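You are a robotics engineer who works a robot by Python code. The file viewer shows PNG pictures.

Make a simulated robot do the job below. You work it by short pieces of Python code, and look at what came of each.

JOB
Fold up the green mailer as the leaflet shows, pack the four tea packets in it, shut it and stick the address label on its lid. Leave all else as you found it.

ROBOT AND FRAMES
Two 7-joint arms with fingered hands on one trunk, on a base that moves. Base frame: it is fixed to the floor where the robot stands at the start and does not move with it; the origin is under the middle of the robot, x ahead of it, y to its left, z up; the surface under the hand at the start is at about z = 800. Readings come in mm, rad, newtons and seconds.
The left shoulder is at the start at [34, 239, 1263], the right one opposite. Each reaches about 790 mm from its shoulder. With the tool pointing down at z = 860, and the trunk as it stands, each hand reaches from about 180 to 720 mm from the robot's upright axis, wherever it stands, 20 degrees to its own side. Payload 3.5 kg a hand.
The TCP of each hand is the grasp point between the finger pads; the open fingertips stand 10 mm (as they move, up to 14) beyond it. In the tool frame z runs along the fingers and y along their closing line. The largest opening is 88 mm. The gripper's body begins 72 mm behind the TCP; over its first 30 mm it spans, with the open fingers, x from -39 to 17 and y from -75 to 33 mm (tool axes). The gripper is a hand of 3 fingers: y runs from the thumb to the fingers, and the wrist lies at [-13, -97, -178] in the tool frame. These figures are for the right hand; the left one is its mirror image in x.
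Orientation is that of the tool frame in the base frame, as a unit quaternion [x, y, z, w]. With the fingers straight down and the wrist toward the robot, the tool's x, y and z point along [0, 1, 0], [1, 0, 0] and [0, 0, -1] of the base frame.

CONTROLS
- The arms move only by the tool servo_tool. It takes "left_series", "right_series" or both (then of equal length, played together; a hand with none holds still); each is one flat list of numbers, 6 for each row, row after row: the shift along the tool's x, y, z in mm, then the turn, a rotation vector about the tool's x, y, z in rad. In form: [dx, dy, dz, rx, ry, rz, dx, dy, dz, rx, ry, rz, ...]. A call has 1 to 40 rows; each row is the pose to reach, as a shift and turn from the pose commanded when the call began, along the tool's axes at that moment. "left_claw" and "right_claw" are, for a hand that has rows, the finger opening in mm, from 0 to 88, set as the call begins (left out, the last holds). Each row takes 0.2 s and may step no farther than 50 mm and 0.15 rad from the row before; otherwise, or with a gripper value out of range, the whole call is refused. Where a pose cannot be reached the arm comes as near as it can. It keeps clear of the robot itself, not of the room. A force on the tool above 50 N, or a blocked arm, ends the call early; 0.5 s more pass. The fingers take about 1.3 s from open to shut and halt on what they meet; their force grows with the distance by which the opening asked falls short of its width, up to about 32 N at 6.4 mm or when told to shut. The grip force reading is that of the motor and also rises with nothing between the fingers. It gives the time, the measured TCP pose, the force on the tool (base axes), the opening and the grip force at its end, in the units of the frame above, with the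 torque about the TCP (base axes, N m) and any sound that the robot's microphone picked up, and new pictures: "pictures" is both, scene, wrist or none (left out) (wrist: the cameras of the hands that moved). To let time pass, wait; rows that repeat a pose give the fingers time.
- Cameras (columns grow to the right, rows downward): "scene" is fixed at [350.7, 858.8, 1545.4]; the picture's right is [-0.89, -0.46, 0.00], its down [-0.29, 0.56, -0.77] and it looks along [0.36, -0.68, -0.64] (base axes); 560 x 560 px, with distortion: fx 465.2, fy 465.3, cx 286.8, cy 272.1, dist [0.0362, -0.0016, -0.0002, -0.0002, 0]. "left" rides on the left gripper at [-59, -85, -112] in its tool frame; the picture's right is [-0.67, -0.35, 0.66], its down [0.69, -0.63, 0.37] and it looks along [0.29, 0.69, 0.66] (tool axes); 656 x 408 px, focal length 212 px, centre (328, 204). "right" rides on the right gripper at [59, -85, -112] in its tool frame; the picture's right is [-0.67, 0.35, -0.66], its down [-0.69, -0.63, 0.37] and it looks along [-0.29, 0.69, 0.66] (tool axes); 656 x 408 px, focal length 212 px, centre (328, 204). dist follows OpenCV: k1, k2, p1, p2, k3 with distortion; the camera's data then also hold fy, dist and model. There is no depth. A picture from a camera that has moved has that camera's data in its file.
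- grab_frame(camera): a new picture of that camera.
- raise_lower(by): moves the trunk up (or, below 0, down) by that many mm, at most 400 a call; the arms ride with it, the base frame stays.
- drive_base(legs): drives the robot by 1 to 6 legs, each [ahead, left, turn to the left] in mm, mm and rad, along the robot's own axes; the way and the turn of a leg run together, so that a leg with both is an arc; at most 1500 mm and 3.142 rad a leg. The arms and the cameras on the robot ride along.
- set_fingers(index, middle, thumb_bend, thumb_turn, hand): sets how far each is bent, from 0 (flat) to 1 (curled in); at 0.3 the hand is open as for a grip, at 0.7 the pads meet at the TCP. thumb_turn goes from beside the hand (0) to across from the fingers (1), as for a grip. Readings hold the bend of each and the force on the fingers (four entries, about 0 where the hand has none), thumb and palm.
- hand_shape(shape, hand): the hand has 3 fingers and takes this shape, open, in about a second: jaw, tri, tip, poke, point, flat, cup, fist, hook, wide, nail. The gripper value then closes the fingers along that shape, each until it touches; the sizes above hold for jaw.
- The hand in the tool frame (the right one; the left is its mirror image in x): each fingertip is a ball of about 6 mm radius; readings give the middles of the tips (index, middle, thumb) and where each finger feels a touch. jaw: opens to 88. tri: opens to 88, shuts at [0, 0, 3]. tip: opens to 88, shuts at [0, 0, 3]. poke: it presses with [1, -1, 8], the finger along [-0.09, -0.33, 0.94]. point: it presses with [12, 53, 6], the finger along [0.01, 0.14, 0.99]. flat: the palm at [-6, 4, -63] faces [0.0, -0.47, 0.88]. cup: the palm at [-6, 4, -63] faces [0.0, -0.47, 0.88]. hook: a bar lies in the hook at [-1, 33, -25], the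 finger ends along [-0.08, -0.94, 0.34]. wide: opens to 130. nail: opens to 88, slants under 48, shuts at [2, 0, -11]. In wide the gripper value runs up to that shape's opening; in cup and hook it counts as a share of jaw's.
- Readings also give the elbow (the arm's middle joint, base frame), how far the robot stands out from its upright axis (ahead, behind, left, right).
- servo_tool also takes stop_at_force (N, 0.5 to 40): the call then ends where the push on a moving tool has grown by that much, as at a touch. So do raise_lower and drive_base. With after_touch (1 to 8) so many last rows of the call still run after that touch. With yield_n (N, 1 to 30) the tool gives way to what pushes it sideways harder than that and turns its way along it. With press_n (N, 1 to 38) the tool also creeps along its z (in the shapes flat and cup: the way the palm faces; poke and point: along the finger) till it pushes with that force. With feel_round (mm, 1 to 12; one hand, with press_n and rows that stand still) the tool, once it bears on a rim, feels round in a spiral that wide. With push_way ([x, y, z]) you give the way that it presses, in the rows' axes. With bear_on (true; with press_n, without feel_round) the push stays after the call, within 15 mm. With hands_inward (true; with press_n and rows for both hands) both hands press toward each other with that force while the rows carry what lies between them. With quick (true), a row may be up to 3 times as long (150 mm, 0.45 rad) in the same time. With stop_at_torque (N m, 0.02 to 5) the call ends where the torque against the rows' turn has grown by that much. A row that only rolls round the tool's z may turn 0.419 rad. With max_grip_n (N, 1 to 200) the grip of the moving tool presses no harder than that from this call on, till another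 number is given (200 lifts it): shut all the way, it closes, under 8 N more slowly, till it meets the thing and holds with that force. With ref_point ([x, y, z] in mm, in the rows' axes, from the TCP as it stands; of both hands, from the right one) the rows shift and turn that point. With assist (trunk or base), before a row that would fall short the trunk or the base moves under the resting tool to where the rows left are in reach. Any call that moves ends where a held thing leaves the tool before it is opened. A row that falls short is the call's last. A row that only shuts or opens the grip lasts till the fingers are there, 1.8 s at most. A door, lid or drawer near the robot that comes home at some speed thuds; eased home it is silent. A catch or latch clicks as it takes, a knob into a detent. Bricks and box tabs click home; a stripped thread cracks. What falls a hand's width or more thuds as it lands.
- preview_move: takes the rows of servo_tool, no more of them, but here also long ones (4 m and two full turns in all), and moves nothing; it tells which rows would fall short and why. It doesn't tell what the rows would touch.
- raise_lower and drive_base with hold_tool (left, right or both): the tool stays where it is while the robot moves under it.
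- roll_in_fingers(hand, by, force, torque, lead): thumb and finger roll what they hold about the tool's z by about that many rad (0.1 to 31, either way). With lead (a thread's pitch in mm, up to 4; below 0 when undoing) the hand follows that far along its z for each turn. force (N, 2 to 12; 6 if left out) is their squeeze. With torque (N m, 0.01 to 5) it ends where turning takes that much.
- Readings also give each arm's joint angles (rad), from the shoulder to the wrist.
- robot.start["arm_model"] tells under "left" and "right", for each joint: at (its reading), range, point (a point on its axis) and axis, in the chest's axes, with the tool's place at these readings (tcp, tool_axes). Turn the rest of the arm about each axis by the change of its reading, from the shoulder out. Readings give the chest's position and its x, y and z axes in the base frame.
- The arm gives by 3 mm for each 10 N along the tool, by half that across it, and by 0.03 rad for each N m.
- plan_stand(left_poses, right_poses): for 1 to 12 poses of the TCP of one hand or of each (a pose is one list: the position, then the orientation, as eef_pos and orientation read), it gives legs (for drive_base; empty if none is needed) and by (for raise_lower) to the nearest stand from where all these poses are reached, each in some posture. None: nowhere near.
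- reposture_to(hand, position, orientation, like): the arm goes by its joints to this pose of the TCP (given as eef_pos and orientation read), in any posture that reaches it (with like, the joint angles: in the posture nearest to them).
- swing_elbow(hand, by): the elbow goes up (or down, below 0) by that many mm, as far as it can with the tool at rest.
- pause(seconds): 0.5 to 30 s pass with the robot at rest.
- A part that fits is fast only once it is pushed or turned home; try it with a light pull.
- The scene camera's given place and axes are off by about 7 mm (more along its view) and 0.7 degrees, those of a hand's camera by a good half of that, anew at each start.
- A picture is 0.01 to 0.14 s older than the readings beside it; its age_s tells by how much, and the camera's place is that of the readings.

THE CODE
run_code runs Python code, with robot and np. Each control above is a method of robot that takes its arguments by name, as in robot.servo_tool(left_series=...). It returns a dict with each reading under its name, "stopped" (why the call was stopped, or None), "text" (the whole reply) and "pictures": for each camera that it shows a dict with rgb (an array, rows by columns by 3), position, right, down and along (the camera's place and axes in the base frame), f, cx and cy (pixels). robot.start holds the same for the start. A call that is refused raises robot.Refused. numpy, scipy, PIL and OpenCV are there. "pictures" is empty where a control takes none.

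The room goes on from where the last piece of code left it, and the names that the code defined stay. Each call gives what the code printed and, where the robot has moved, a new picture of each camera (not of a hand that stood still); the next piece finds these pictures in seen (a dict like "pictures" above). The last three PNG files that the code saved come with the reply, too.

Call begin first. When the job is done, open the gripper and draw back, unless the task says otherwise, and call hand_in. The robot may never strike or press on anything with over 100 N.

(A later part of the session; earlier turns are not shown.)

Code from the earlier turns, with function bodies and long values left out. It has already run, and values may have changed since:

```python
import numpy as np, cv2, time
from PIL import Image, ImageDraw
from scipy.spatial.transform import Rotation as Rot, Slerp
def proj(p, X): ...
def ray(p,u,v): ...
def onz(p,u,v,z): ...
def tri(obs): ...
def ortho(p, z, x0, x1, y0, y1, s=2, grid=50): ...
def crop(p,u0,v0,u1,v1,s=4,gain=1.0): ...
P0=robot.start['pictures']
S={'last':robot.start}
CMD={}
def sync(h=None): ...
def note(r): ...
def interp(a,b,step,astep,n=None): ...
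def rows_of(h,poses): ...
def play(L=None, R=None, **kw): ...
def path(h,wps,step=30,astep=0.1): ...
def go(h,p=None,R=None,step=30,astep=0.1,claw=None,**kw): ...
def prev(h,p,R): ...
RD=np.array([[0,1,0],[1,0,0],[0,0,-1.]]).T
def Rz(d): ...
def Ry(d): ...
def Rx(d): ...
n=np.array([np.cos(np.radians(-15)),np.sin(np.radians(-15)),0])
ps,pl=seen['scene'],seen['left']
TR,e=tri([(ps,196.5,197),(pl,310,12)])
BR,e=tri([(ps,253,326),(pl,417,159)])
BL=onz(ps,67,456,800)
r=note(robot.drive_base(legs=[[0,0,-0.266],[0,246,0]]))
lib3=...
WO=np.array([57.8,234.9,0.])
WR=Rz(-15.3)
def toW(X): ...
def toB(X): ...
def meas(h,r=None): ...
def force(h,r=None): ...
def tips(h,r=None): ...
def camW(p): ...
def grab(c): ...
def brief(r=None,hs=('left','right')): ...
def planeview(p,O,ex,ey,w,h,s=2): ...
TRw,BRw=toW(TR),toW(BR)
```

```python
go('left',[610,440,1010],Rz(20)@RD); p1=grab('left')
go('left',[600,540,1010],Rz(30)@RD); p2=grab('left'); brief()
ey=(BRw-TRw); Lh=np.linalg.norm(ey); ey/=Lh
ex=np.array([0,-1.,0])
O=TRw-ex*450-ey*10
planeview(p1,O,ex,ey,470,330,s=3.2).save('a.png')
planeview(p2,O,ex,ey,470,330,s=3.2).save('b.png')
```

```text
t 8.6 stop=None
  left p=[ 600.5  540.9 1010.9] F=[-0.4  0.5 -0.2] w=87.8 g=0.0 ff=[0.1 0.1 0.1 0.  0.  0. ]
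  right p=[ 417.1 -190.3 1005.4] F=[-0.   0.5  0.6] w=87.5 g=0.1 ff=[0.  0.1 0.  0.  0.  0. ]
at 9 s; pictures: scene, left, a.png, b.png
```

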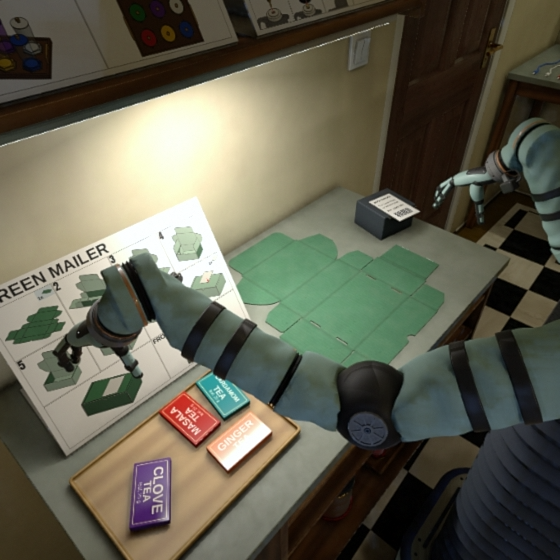

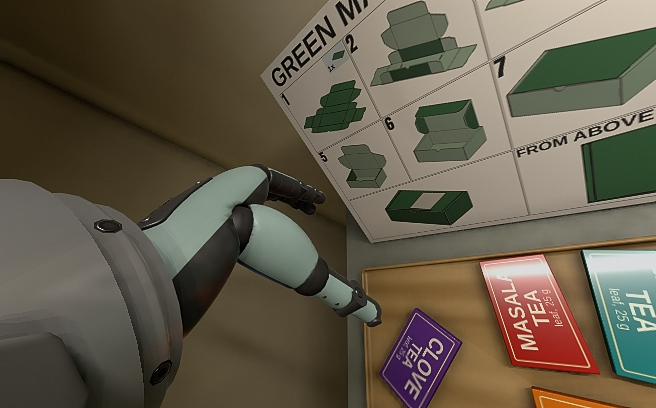

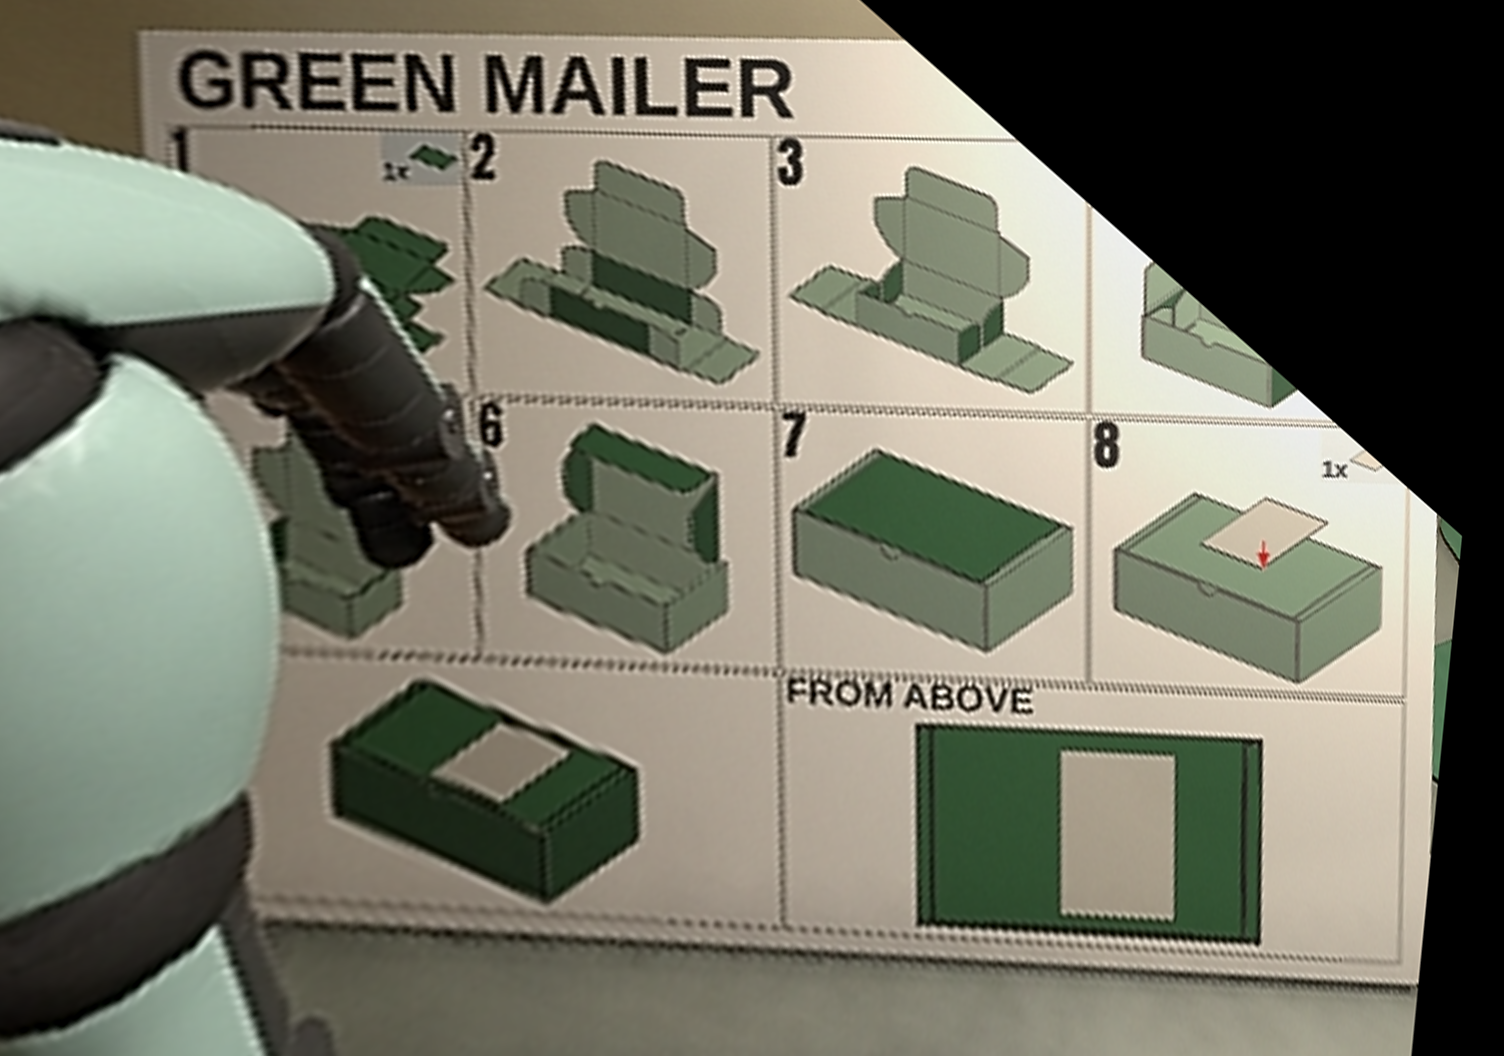

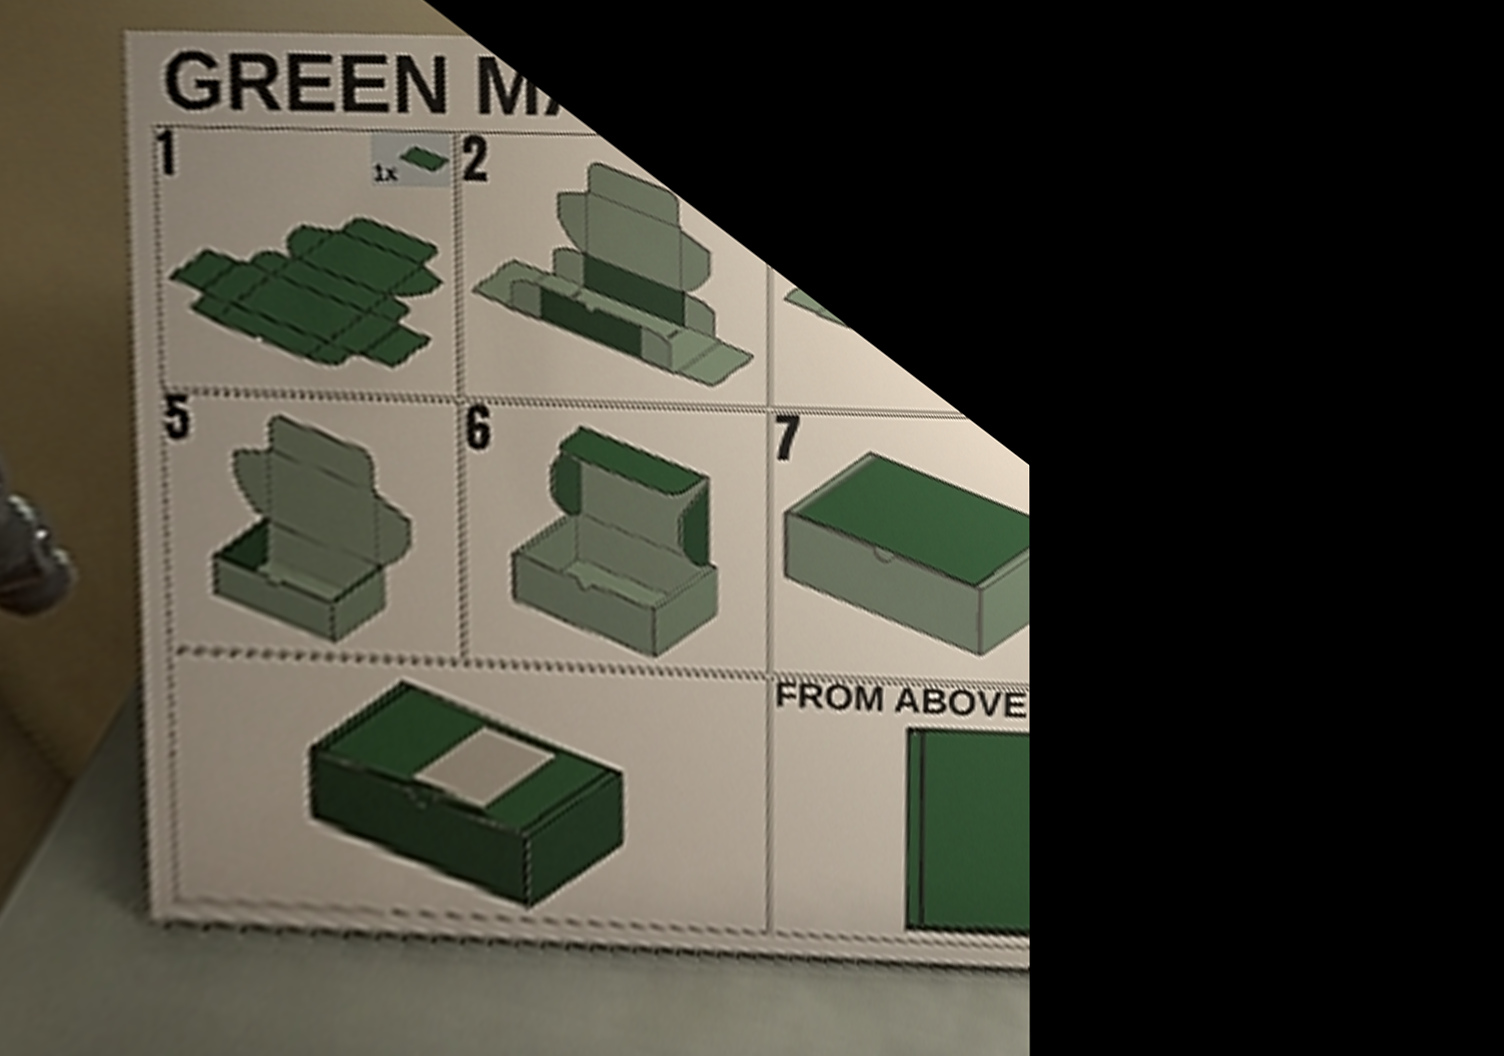

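```python
go('left',[500,420,1000],RD); pT1=grab('left')
go('left',[470,200,950],RD); pa=grab('left')
go('right',[470,-200,950],RD); pb=grab('right'); brief()
ortho(pa,805,330,900,-350,350,s=2).save('a.png')
ortho(pb,805,330,900,-350,350,s=2).save('b.png')
```

```text
t 14.8 stop=None
  left p=[469.6 198.2 948. ] F=[ 0.  -0.1 -0.6] w=87.8 g=0.0 ff=[0.  0.  0.1 0.  0.  0. ]
  right p=[ 468.4 -201.7  952.6] F=[ 0.4 -1.   0.1] w=87.7 g=0.0 ff=[0. 0. 0. 0. 0. 0.]
at 15 s; pictures: scene, right, left, a.png, b.png
```

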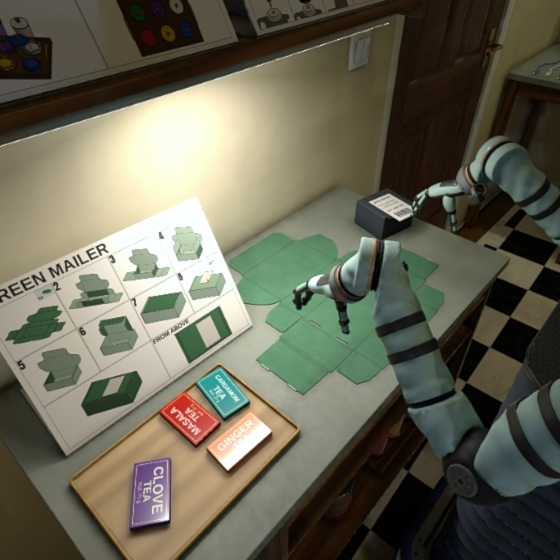

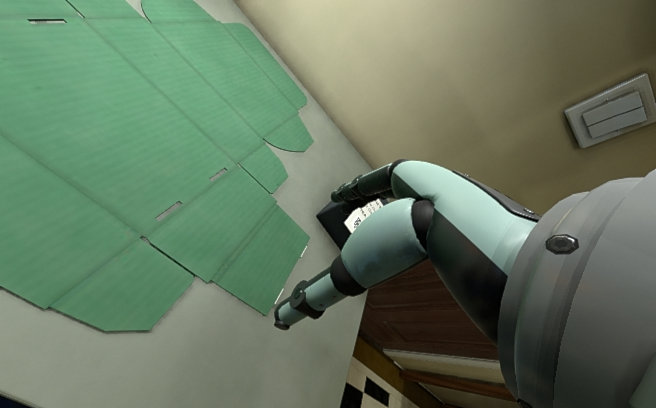

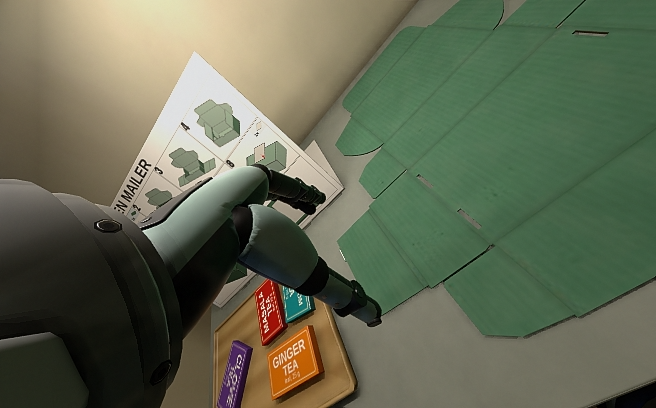

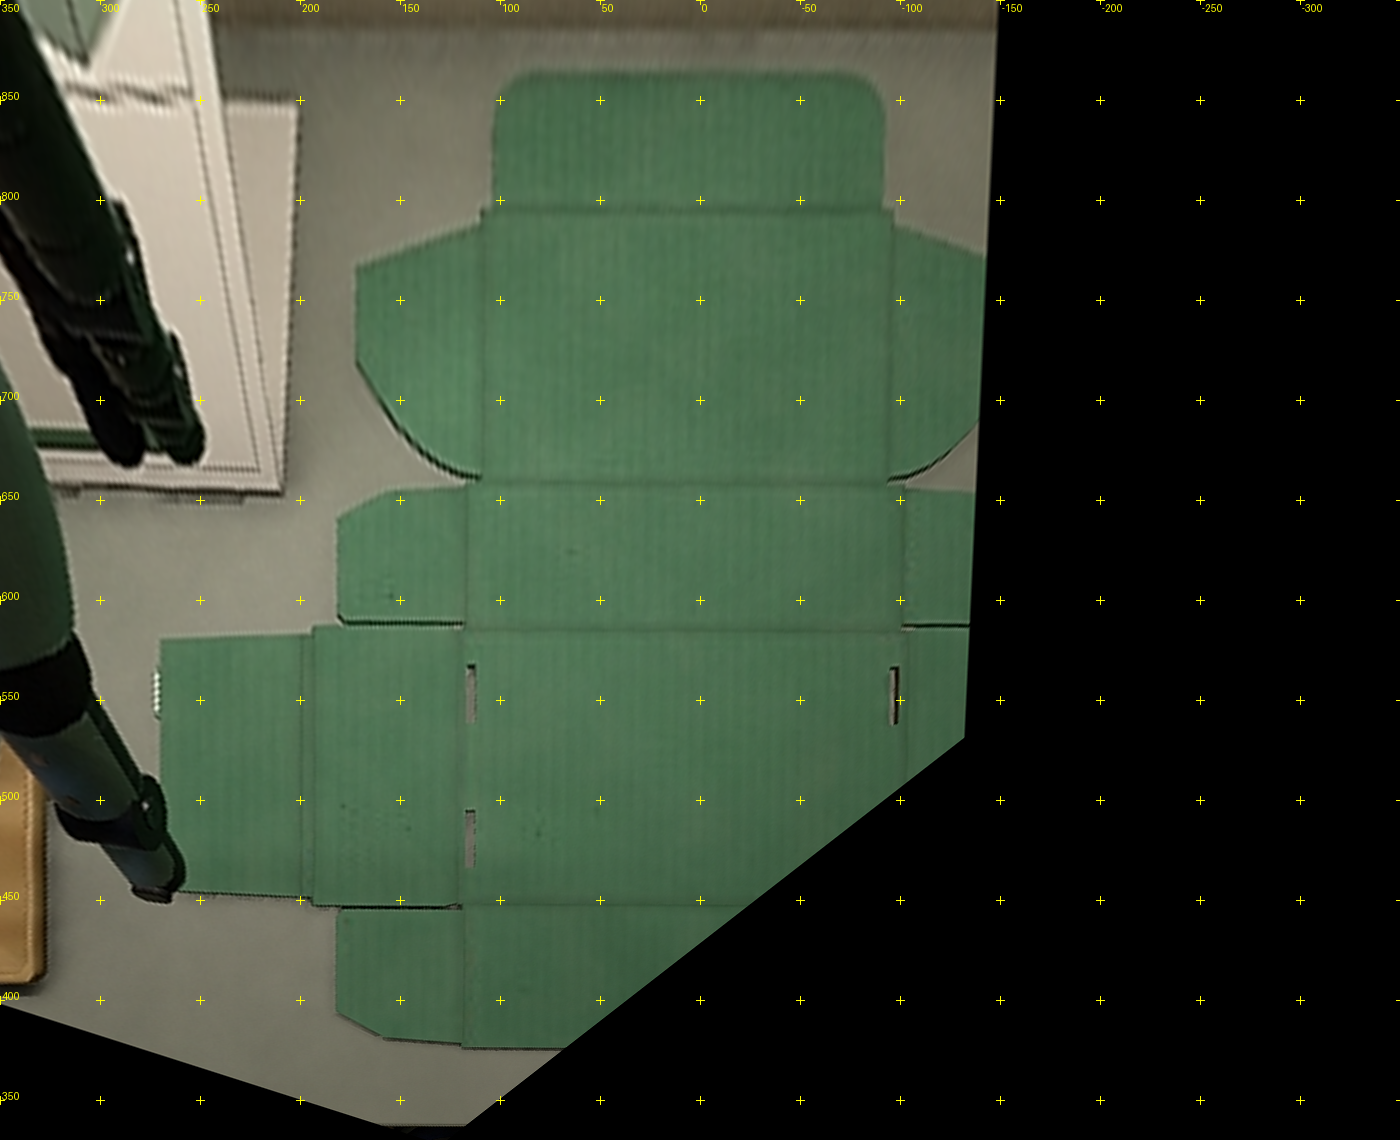

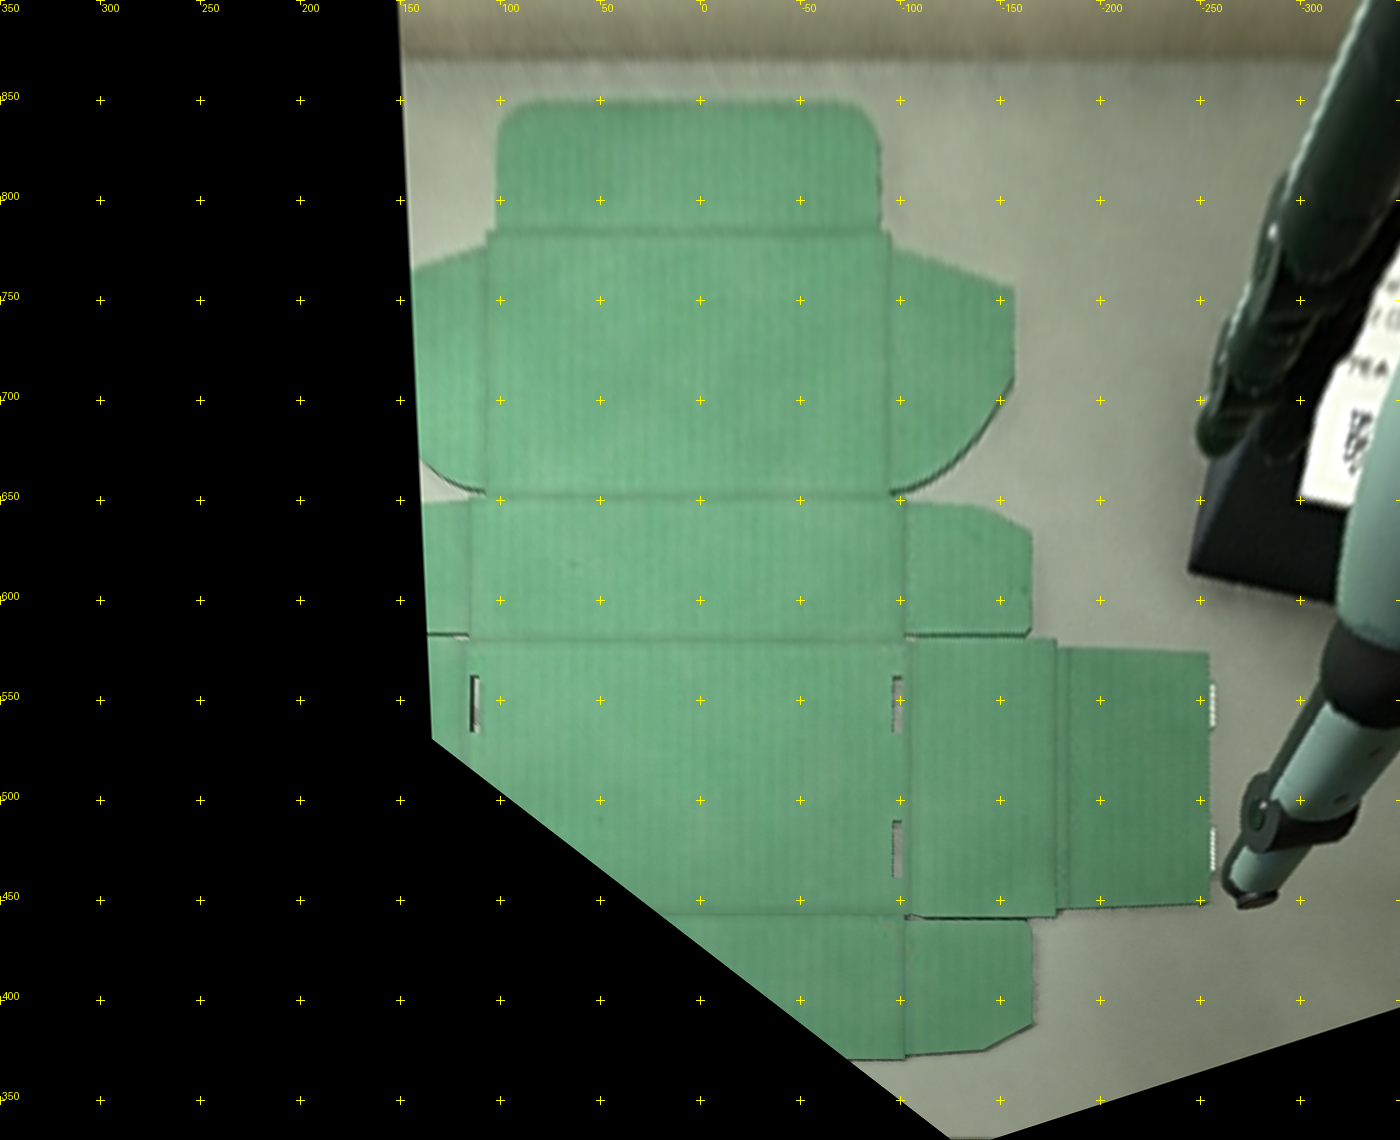

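```python
VW=[]
def take(h):
    r=note(robot.pause(seconds=0.5)); p=grab(h); p['tool']=meas(h); p['hand']=h; VW.append(p); return p
go('right',[400,-260,1020],RD)
for pos,R in [([470,200,950],RD),([470,140,1030],Rz(15)@RD),([520,120,960],Rz(-30)@RD),([480,60,1000],Rz(40)@Ry(15)@RD),([560,160,930],Rz(-10)@Ry(20)@RD),([500,100,1000],Rz(-55)@Rx(-15)@RD),([450,40,930],Rz(10)@RD)]:
    go('left',pos,R); take('left')
go('left',[400,260,1020],RD)
M=np.diag([1,-1,1.]); MX=np.diag([-1,1,1.])
def mir(R): return M@R@MX
for pos,R in [([470,200,950],RD),([470,140,1030],Rz(15)@RD),([520,120,960],Rz(-30)@RD),([480,60,1000],Rz(40)@Ry(15)@RD),([560,160,930],Rz(-10)@Ry(20)@RD),([500,100,1000],Rz(-55)@Rx(-15)@RD),([450,40,930],Rz(10)@RD)]:
    go('right',M@np.array(pos,float),mir(R)); take('right')
go('right',[400,-260,1020],RD); brief()
SC0=grab('scene')
ims=[ortho(p,805,330,900,-300,300,s=0.6,grid=100) for p in VW]+[ortho(SC0,805,330,900,-300,300,s=0.6,grid=100)]
W_,H_=ims[0].size; im=Image.new('RGB',(W_*5,H_*3))
for i,a in enumerate(ims): im.paste(a,((i%5)*W_,(i//5)*H_))
im.save('a.png')
```

```text
t 58.3 stop=None
  left p=[ 402.5  260.5 1019.1] F=[-0.9 -0.4 -0.6] w=87.8 g=0.0 ff=[0.1 0.1 0.1 0.  0.  0. ]
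  right p=[ 399.9 -262.8 1020.5] F=[-0.4 -0.7  0.2] w=87.7 g=0.0 ff=[0.1 0.1 0.2 0.  0.1 0. ]
at 58 s; pictures: scene, right, left, a.png
```

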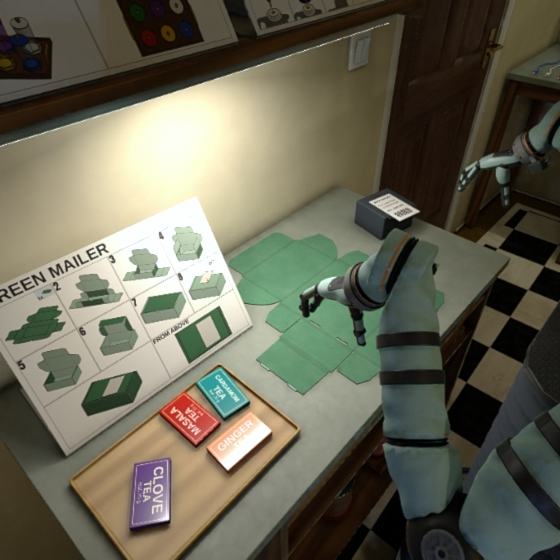

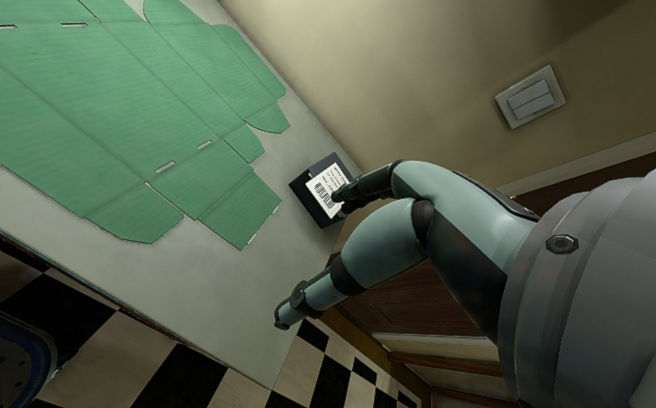

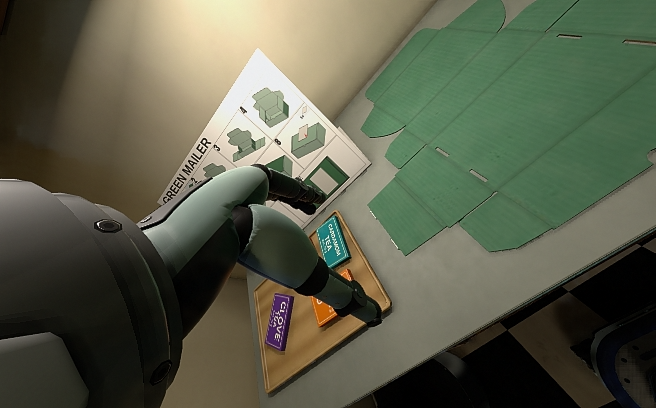

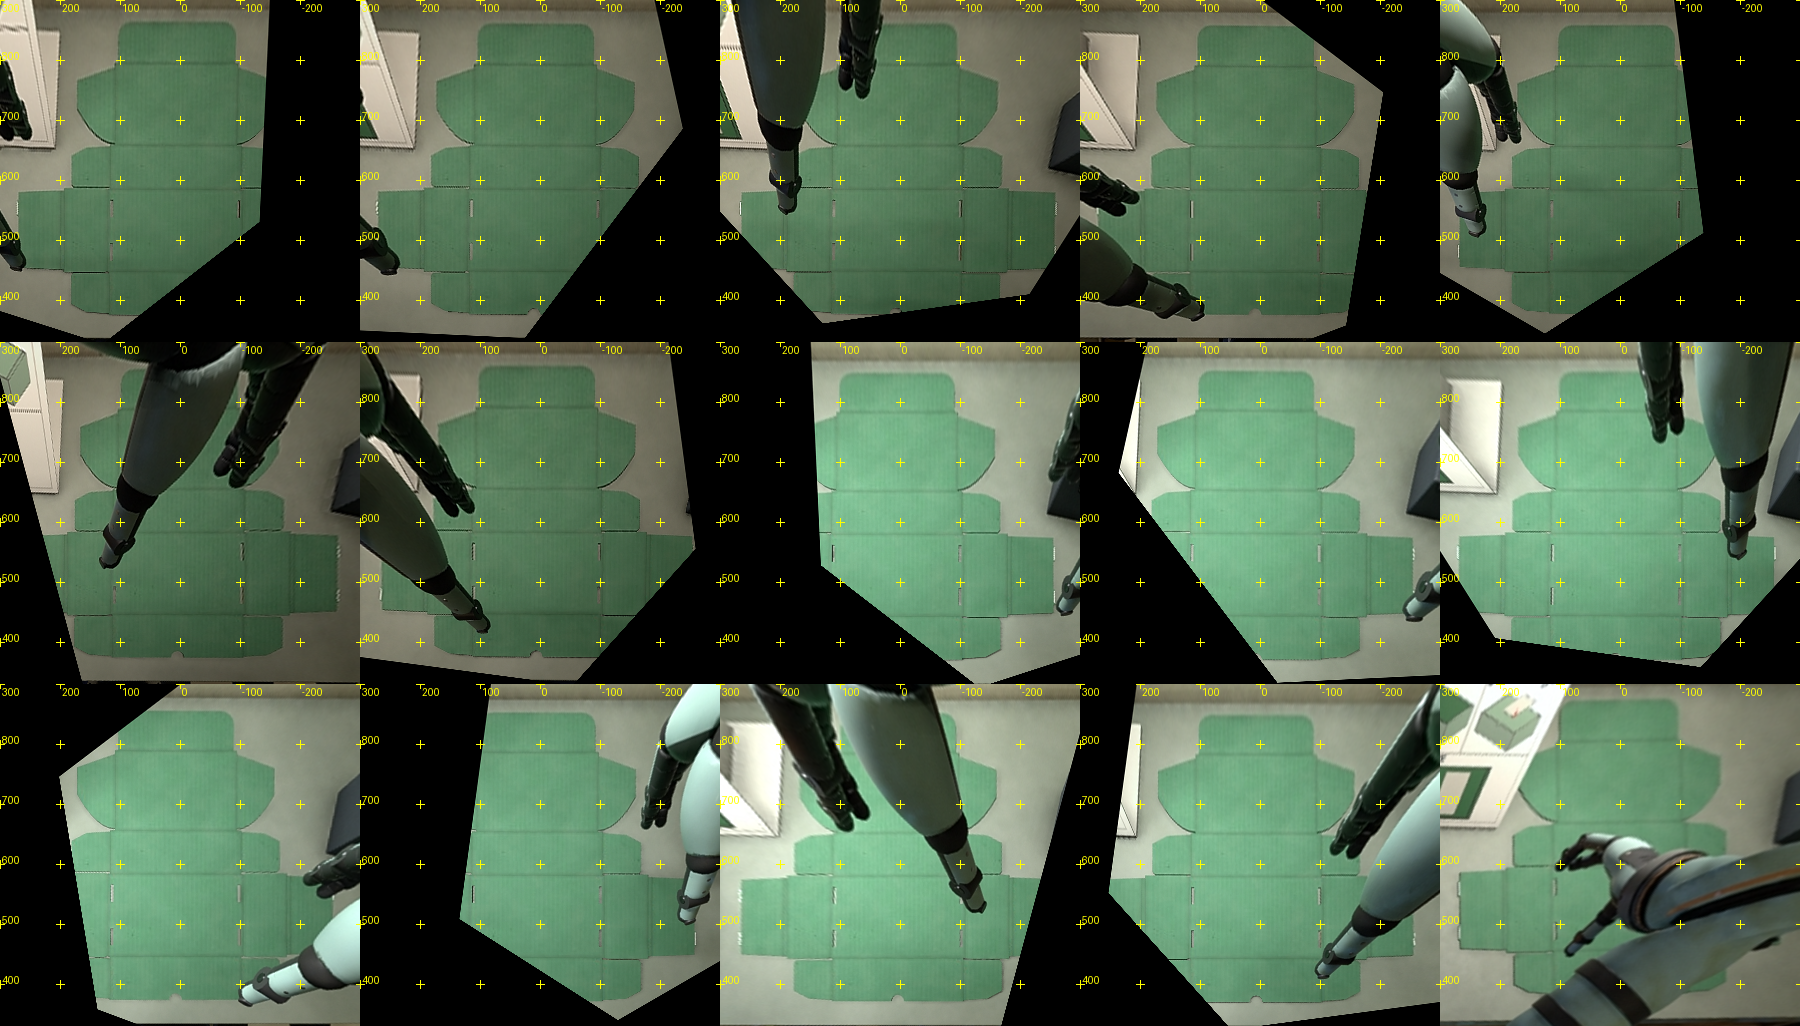

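```python
from scipy.optimize import least_squares
half=[(-140,0),(-140,111),(-138,111),(-135,151),(-122,174.5),(-70,174.5),(-70,186),(-66,186),(-63,262),(63,262),(66,186),(70,186),(70,174.5),(124,174.5),(139,150),(141,110),(144,102),(150,122),(163,138),(203,164),(250,164),(271,102),(279,102),(279,97),(329,96),(343,91),(349,77),(349,0)]
poly=np.array(half+[(a,-b) for a,b in half[::-1]],float)+[514,7.5]
s=2; X1,Y1=900,320
def topx(xy): return np.stack([(Y1-xy[...,1])*s,(X1-xy[...,0])*s],-1)
mask=np.zeros((int(570*s),int(640*s)),np.uint8); cv2.fillPoly(mask,[np.round(topx(poly)*16).astype(np.int32)],255,cv2.LINE_AA,4)
cv2.circle(mask,tuple(np.round(topx(np.array([374,7.5]))).astype(int)),24,0,-1)
maskf=cv2.GaussianBlur(mask.astype(np.float32)/255,(0,0),2)
fe=[(-128,165),(-70,176),(-63,262),(63,262),(70,180),(130,165),(143,115),(250,164),(275,100),(343,90)]
fe=np.array(fe+[(a,-b) for a,b in fe]+[(-135,0)],float)+[514,7.5]
def green(a):
    a=a.astype(np.float32); return np.clip((a[...,1]-a[...,0])/(a[...,1]+a[...,0]+8)/0.17,0,1)
VWs=VW+[dict(camW(P0['scene']),hand='scene')]
obs=[]
for i,p in enumerate(VWs):
    o=np.array(ortho(p,805,330,X1,-320,Y1,s=s,grid=0)); g=green(o); ok=o.sum(-1)>120
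    c=0
    for j,f in enumerate(fe):
        u,v=np.round(topx(f)).astype(int); r_=36; m=56 if p['hand']=='scene' else 30
        T=maskf[v-r_:v+r_+1,u-r_:u+r_+1]
        u0,v0=max(0,u-r_-m),max(0,v-r_-m)
        R_=cv2.matchTemplate(g[v0:v+r_+m+1,u0:u+r_+m+1],T,cv2.TM_SQDIFF)
        mn,_,(a,b),_=cv2.minMaxLoc(R_)
        uu,vv=u0+a+r_,v0+b+r_
        if mn/T.size<0.025 and ok[vv-r_:vv+r_,uu-r_:uu+r_].mean()>0.97 and 0<a<R_.shape[1]-1 and 0<b<R_.shape[0]-1:
            da=0.5*(R_[b,a-1]-R_[b,a+1])/(R_[b,a-1]-2*R_[b,a]+R_[b,a+1]); db=0.5*(R_[b-1,a]-R_[b+1,a])/(R_[b-1,a]-2*R_[b,a]+R_[b+1,a])
            X=np.array([X1-(vv+db)/s,Y1-(uu+da)/s,805]); obs.append((i,j,proj(p,X))); c+=1
    print(i,p['hand'],c,end='; ')
def corr(p,c):
    A=np.stack([p['right'],p['down'],p['along']],1); B=A@Rot.from_rotvec(c[3:]).as_matrix()
    q=dict(p); q['position']=p['position']+A@c[:3]; q['right'],q['down'],q['along']=B.T; return q
idx={'left':0,'right':1,'scene':2}
nv=len(VWs)
def res(x):
    C=x[:18].reshape(3,6); z=x[18]; F=x[19:19+2*len(fe)].reshape(-1,2); D=x[19+2*len(fe):].reshape(nv,6)
    Q=[corr(corr(p,C[idx[p['hand']]]),D[i]) for i,p in enumerate(VWs)]
    r=[(proj(Q[i],[*F[j],z])-uv)/0.4 for i,j,uv in obs]
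    return np.concatenate([np.concatenate(r),(C/np.array([4,4,4,.008,.008,.008])/np.array([[1],[1],[2]])).ravel(),(F-fe).ravel()/20,(D/np.array([.5,.5,.5,.0015,.0015,.0015])).ravel()])
x0=np.concatenate([np.zeros(18),[805],fe.ravel(),np.zeros(nv*6)])
sol=least_squares(res,x0,loss='soft_l1',x_scale='jac')
np.set_printoptions(precision=3); print(); print(sol.x[:18].reshape(3,6),sol.x[18], np.sqrt(np.mean(sol.fun[:2*len(obs)]**2))*0.4)
np.set_printoptions(precision=1); print(np.c_[fe,sol.x[19:19+2*len(fe)].reshape(-1,2)-fe])
```

```text
0 left 12; 1 left 14; 2 left 11; 3 left 10; 4 left 8; 5 left 12; 6 left 12; 7 right 12; 8 right 14; 9 right 11; 10 right 9; 11 right 9; 12 right 12; 13 right 11; 14 scene 21; 
[[-1.091 -2.346 -3.511 -0.012  0.006  0.002]
 [-0.648  0.828  1.118  0.003  0.004 -0.001]
 [-1.171 -4.694 -1.987 -0.012  0.008  0.007]] 802.4692867437863 0.46879735329774963
[[ 386.   172.5   -1.3   -1.4]
 [ 444.   183.5    0.3   -1.4]
 [ 451.   269.5    0.6    1.1]
 [ 577.   269.5    0.5    0.2]
 [ 584.   187.5    0.4   -1.8]
 [ 644.   172.5   -0.9   -1.4]
 [ 657.   122.5   -0.8   -1.9]
 [ 764.   171.5   -2.4   -0.2]
 [ 789.   107.5   -1.8   -1.2]
 [ 857.    97.5   -6.2   -0.4]
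 [ 386.  -157.5   -1.5   -1. ]
 [ 444.  -168.5   -0.3   -0.8]
 [ 451.  -254.5   -0.1   -3.2]
 [ 577.  -254.5    0.4   -3. ]
 [ 584.  -172.5    0.5   -0.7]
 [ 644.  -157.5   -0.8   -1.1]
 [ 657.  -107.5   -0.5   -0.6]
 [ 764.  -156.5   -2.2   -2.3]
 [ 789.   -92.5   -1.5   -1.3]
 [ 857.   -82.5   -5.5   -1.9]
 [ 379.     7.5   -2.9   -0.8]]
at 58 s; pictures: none, as the robot has not moved
```

```python
CAL={k:sol.x[:18].reshape(3,6)[i].copy() for k,i in idx.items()}
CAL['scene']=CAL['scene']+sol.x[19+2*len(fe):].reshape(nv,6)[-1]
def grab(c): return corr(camW(robot.grab_frame(camera=c)['pictures'][c]),CAL[c])
def sn(c): return corr(camW(seen[c]),CAL[c])
def frame(z=None,y=None,x=None):
    z=np.array(z,float); z/=np.linalg.norm(z)
    if y is not None:
        y=np.array(y,float); y-=z*(y@z); y/=np.linalg.norm(y); x=np.cross(y,z)
    else:
        x=np.array(x,float); x-=z*(x@z); x/=np.linalg.norm(x); y=np.cross(z,x)
    return np.stack([x,y,z],1)
go('left',[470,200,1080],RD)
Rv=frame(z=[0.5,0.86,0],x=[-0.544,0.32,0.776])
print(prev('right',[500,90,1030],Rv))
```

```text
every row is in reach
right fingertips at the last pose, as now bent (base frame): [[588.0, 164.0, 1066.0], [595.0, 158.0, 1056.0], [535.0, 215.0, 1000.0]]
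at 60 s; pictures: scene, left
```

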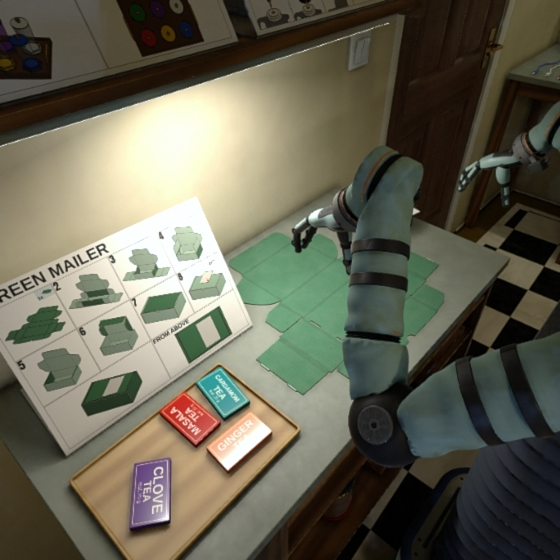

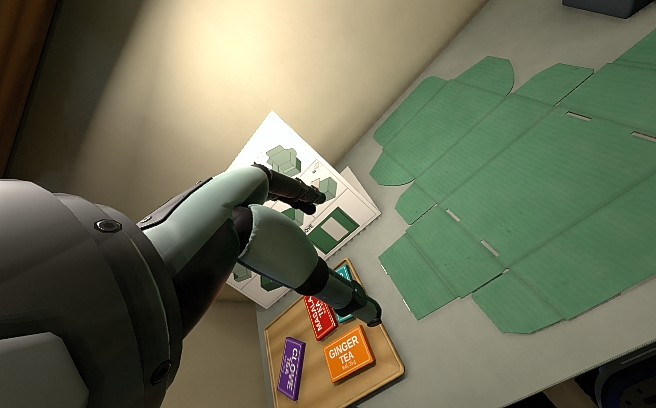

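```python
go('right',[440,-100,1050],None)
go('right',[490,100,1050],Rv); brief()
def sideview(lbl):
    p=grab('left'); pr,Rr=meas('right')
    im=planeview(p,pr+Rr@[0,-90,-130],Rr[:,1],Rr[:,2],190,160,s=2.6)
    d=ImageDraw.Draw(im); d.text((4,4),lbl,fill=(255,255,0))
    for y in range(-80,101,20):
        for z in range(-120,31,20):
            u,v=(y+90)*2.6,(z+130)*2.6; d.ellipse([u-1,v-1,u+1,v+1],fill=(255,255,0) if (y,z)!=(0,0) else (255,0,0))
    print(lbl,S['last']['right_fingertips'],S['last']['right_bend'],S['last']['right_gripper_width'])
    return im
def claw(h,w,n=2,**kw):
    return play(**{'L' if h=='left' else 'R':[CMD[h]]*n},**{h+'_claw':w},**kw)
def shape(h,s): return note(robot.hand_shape(shape=s,hand=h))
ims=[sideview('jaw88')]
claw('right',40); ims.append(sideview('jaw40'))
claw('right',0); ims.append(sideview('jaw0'))
shape('right','nail'); ims.append(sideview('nail'))
claw('right',45); ims.append(sideview('nail45'))
claw('right',25); ims.append(sideview('nail25'))
claw('right',0); ims.append(sideview('nail0'))
for sh in ['poke','point','flat','hook','wide']:
    shape('right',sh); ims.append(sideview(sh))
def sheet(ims,nc,name):
    W_,H_=ims[0].size; nr=(len(ims)+nc-1)//nc; im=Image.new('RGB',(W_*nc,H_*nr))
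    for i,a in enumerate(ims): im.paste(a,((i%nc)*W_,(i//nc)*H_))
    im.save(name)
sheet(ims[:6],3,'a.png'); sheet(ims[6:],3,'b.png')
```

```text
!! right off by 19.3 mm 0.133 rad
t 64.9 stop=None
  left p=[ 472.9  201.1 1078.7] F=[-0.5  0.9  0.3] w=87.8 g=0.0 ff=[0.1 0.1 0.  0.  0.  0. ]
  right p=[ 483.9   81.7 1049.9] F=[ 0.5 -1.2  0.3] w=87.7 g=0.1 ff=[0.  0.  0.  0.1 0.  0. ]
  right hand out of reach, approached as far as the arm can: row 15 (row 15: the arm would meet the robot's body; short by 5.0 mm and 0.035 rad)
jaw88 [[4.6, 49.1, 1.8], [-9.4, 49.6, 2.3], [-0.2, -49.7, 0.3]] [0.3, 0.3, 0.3, 0.97] 87.7
  !! right off by 19.6 mm 0.134 rad
jaw40 [[5.3, 24.8, 3.2], [-8.7, 25.7, 2.4], [-0.1, -26.0, 2.0]] [0.53, 0.52, 0.53, 1.0] 39.5
  !! right off by 19.6 mm 0.134 rad
jaw0 [[3.9, 3.5, 4.0], [-9.2, 2.9, 1.9], [-2.3, -1.5, 1.9]] [0.7, 0.71, 0.7, 1.0] 0.0
nail [[1.1, 45.0, 2.7], [-7.4, -3.8, -37.4], [-1.9, -44.5, 3.4]] [0.33, 0.91, 0.33, 1.0] 79.4
  !! right off by 19.6 mm 0.134 rad
nail45 [[0.0, 29.1, -11.6], [-7.1, -3.0, -39.9], [-0.7, -28.6, -10.4]] [0.56, 0.93, 0.38, 1.0] 45.5
  !! right off by 19.6 mm 0.134 rad
nail25 [[1.5, 17.4, -9.5], [-8.4, -2.8, -39.2], [1.3, -19.1, -12.1]] [0.7, 0.93, 0.5, 1.0] 24.9
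  !! right off by 19.6 mm 0.134 rad
nail0 [[3.5, 1.7, -11.1], [-7.8, -2.5, -41.1], [2.0, -4.2, -10.8]] [0.76, 0.94, 0.55, 1.0] 0.1
poke [[0.9, 3.4, 3.0], [-8.4, -3.4, -34.8], [8.6, 1.1, -33.6]] [0.7, 0.9, 1.0, 0.95] 0.1
point [[12.2, 56.8, -2.6], [-7.8, -5.8, -43.2], [16.0, 28.7, -22.8]] [0.24, 0.96, 0.99, 0.61] 0.1
flat [[9.7, 80.2, -19.9], [-8.9, 84.1, -11.2], [34.8, 47.0, -40.4]] [0.02, 0.04, 0.34, 0.23] 80.6
hook [[7.0, 30.2, -12.9], [-9.3, 33.2, -7.3], [40.1, 42.7, -36.2]] [0.57, 0.5, 0.74, 0.15] 39.8
wide [[5.2, 68.4, -11.2], [-8.8, 65.7, -9.7], [7.3, -65.1, -8.1]] [0.14, 0.19, 0.01, 0.79] 108.0
at 81 s; pictures: scene, right, a.png, b.png
```

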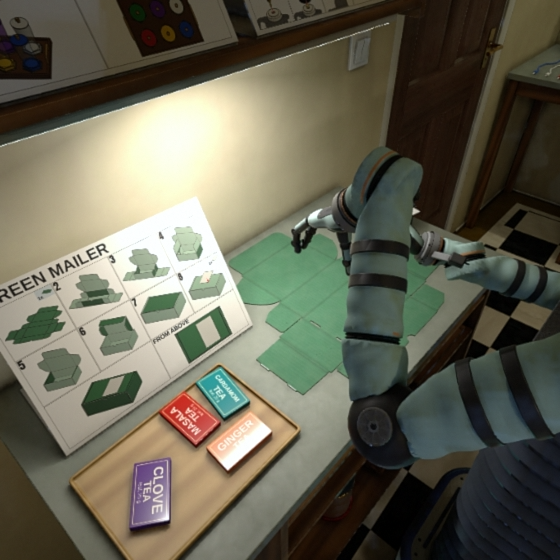

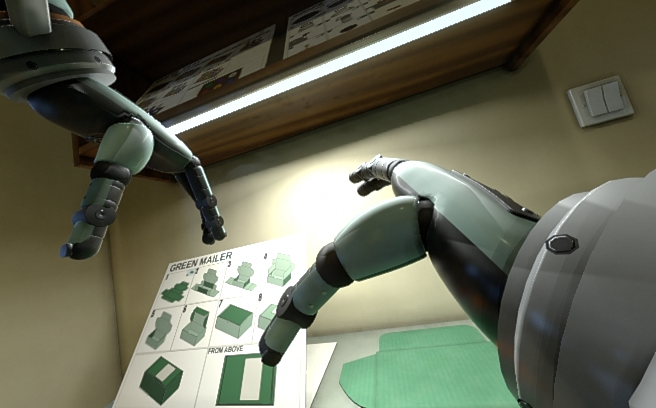

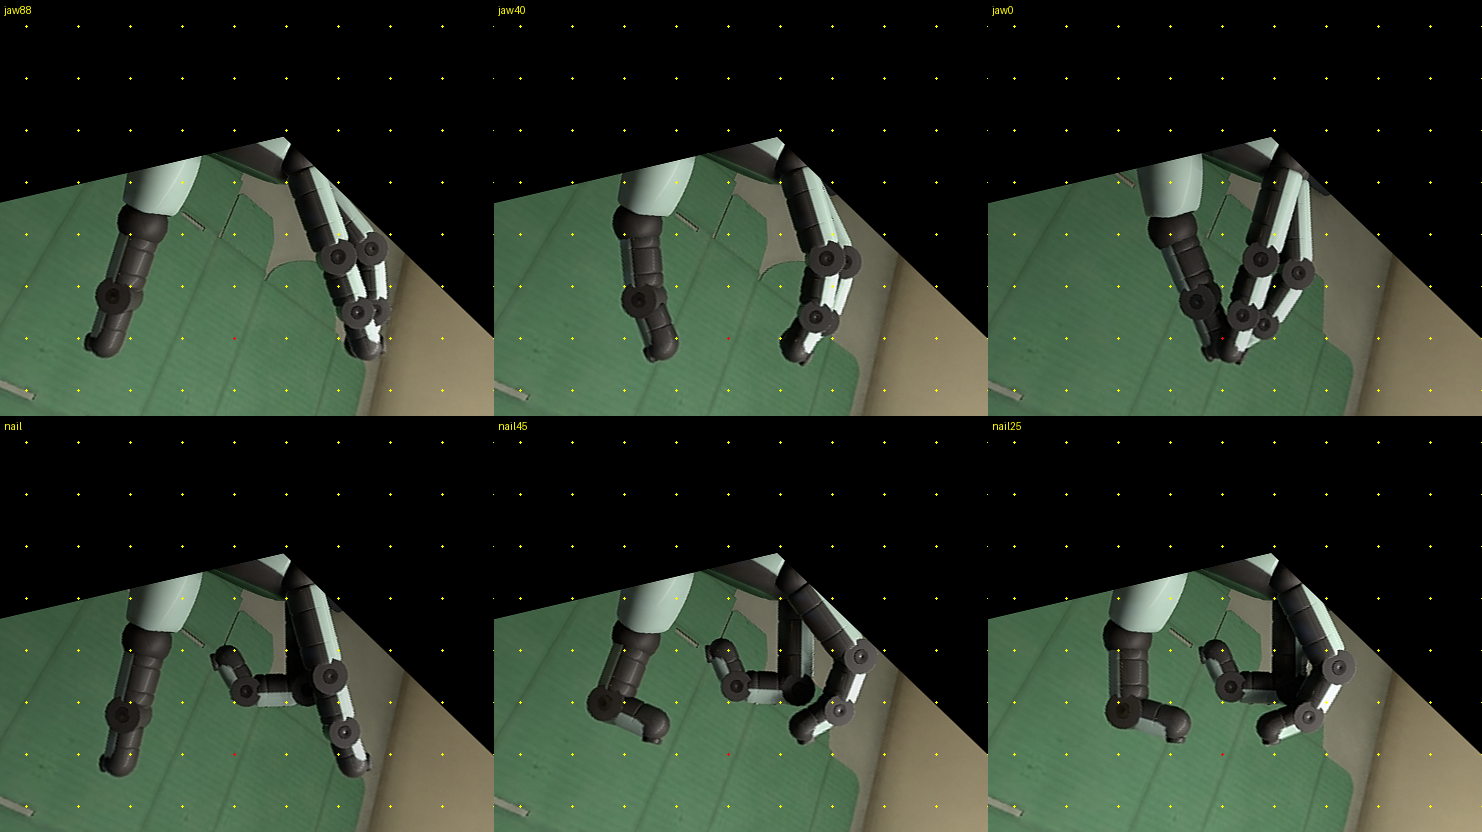

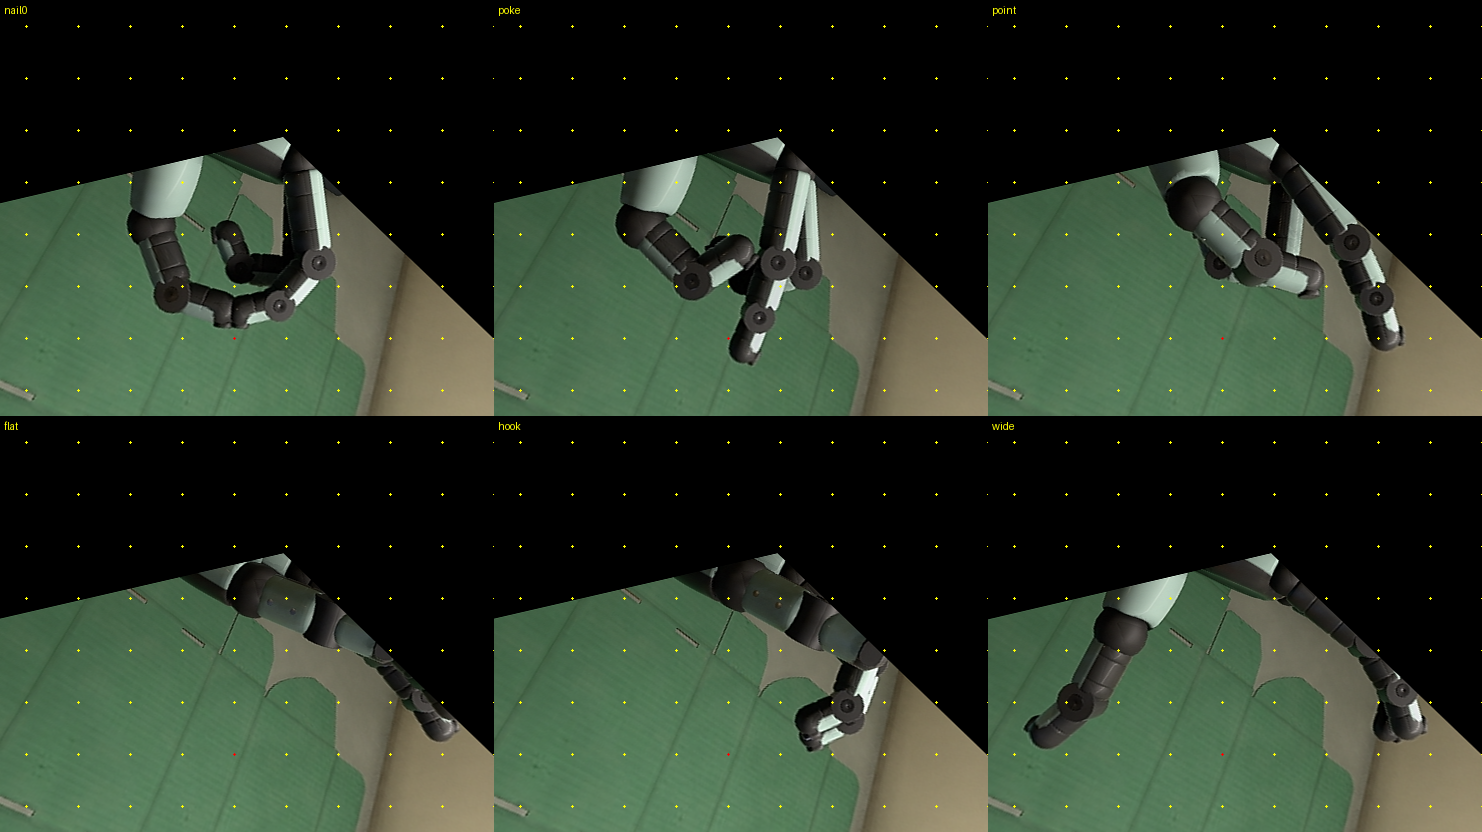

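```python
sync('right')
go('right',[450,-100,1030],Rz(20)@RD); brief(hs=['right'])
shape('right','poke')
go('left',[430,240,1000],RD)
def settle(h,it=1):
    # correct the believed command from the free-air reading
    tgt=CMD[h]; sync(h); return go(h,tgt[0],tgt[1])
def down(h,dz,f=2,step=2,d=(0,0,-1)):
    p,R=CMD[h]; Q=path(h,[(p+np.array(d,float)*dz,R)],step)
    return play(**{'L' if h=='left' else 'R':Q},stop_at_force=f)
sync('right'); go('right',[400,-220,830],RD); brief(hs=['right'])
down('right',30,2,1.5); brief(hs=['right']); print(tips('right'))
r=note(robot.pause(seconds=1)); brief(hs=['right']); print(tips('right')); print(r['text'])
```

```text
t 85.3 stop=None
  right p=[ 449.8 -102.8 1028.8] F=[ 0.1  0.1 -0.4] w=129.7 g=0.0 ff=[0.  0.  0.  0.1 0.1 0.2]
t 90.3 stop=None
  right p=[ 400.6 -219.1  827.9] F=[-0.  -0.3  0.4] w=0.0 g=0.0 ff=[0.  0.  0.  0.  0.1 0.1]
  stopped: stopped in row 16 (right hand): the force on the tool changed by as much as was asked; the commanded pose now lies on the row's line, as far along as the tool got
t 94.0 stop=stopped in row 16 (right hand): the force on the tool changed by as much as was asked; the commanded pose now lies on the row's line, as far along as the tool got
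  right p=[ 400.5 -219.   809.2] F=[ 0.2 -0.6 -0.9] w=0.0 g=0.1 ff=[0.1 0.  0.  0.  0.  0. ]
  stopped in row 16 (right hand): the force on the tool changed by as much as was asked; the commanded pose now lies on the row's line, as far along as the tool got
[[ 400.5 -217.   806.1]
 [ 397.4 -227.2  847.8]
 [ 397.8 -213.8  844.3]]
t 95.0 stop=None
  right p=[ 400.5 -218.9  809.3] F=[-0.2 -0.6  0.1] w=0.0 g=0.0 ff=[0.  0.1 0.  0.  0.  0. ]
[[ 400.4 -216.9  806.2]
 [ 397.4 -227.1  847.9]
 [ 397.9 -213.7  844.4]]
t: 95.0
left_eef_pos: [536.8, 350.9, 998.4]
left_orientation: [0.794, 0.608, -0.001, -0.001]
left_wrist_force: [1.0, -0.4, -0.1]
left_mean force: [-0.01, 0.33, -0.22]
left_wrist_torque: [-0.01, -0.02, -0.01]
left_gripper_width: 87.8
left_finger_force: 0.1
left_shape: jaw
left_bend: [0.3, 0.3, 0.3, 0.97]
left_finger forces: [0.1, 0.0, 0.0, 0.1, 0.0, 0.1]
left_fingertips: [[-4.7, 48.8, 1.5], [9.0, 50.3, 3.3], [-0.1, -50.1, 1.4]]
left_joint angles: [0.344, 0.675, -0.269, 2.215, 1.124, -2.018, 1.328]
left_elbow: [305.4, 599.5, 1040.4]
right_eef_pos: [386.3, -81.9, 809.3]
right_orientation: [0.795, 0.607, -0.001, -0.003]
right_wrist_force: [-0.3, -0.5, 0.1]
right_mean force: [0.03, 0.11, -0.12]
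right_wrist_torque: [0.0, 0.0, 0.0]
right_gripper_width: 0.0
right_finger_force: 0.0
right_shape: poke
right_bend: [0.71, 0.93, 1.0, 1.0]
right_finger forces: [0.0, 0.1, 0.0, 0.0, 0.0, 0.0]
right_fingertips: [[2.0, 0.0, 3.1], [-8.1, -3.3, -38.6], [5.3, -2.8, -35.1]]
right_joint angles: [0.524, 0.965, -1.18, 1.929, 0.487, -1.211, 1.738]
right_elbow: [96.6, -250.4, 1101.5]
trunk travel left (down, up): [-336.0, 119.0]
robot x, y, heading: [57.7, 234.7, -0.261]
stands out: [494.0, 261.0, 488.0, 528.0]
chest position: [44.4, 238.8, 1261.7]
chest axes: [[0.9651, -0.2587, -0.0408], [0.2589, 0.9659, 0.0001], [0.0394, -0.0106, 0.9992]]
at 95 s; pictures: scene, right, left
```

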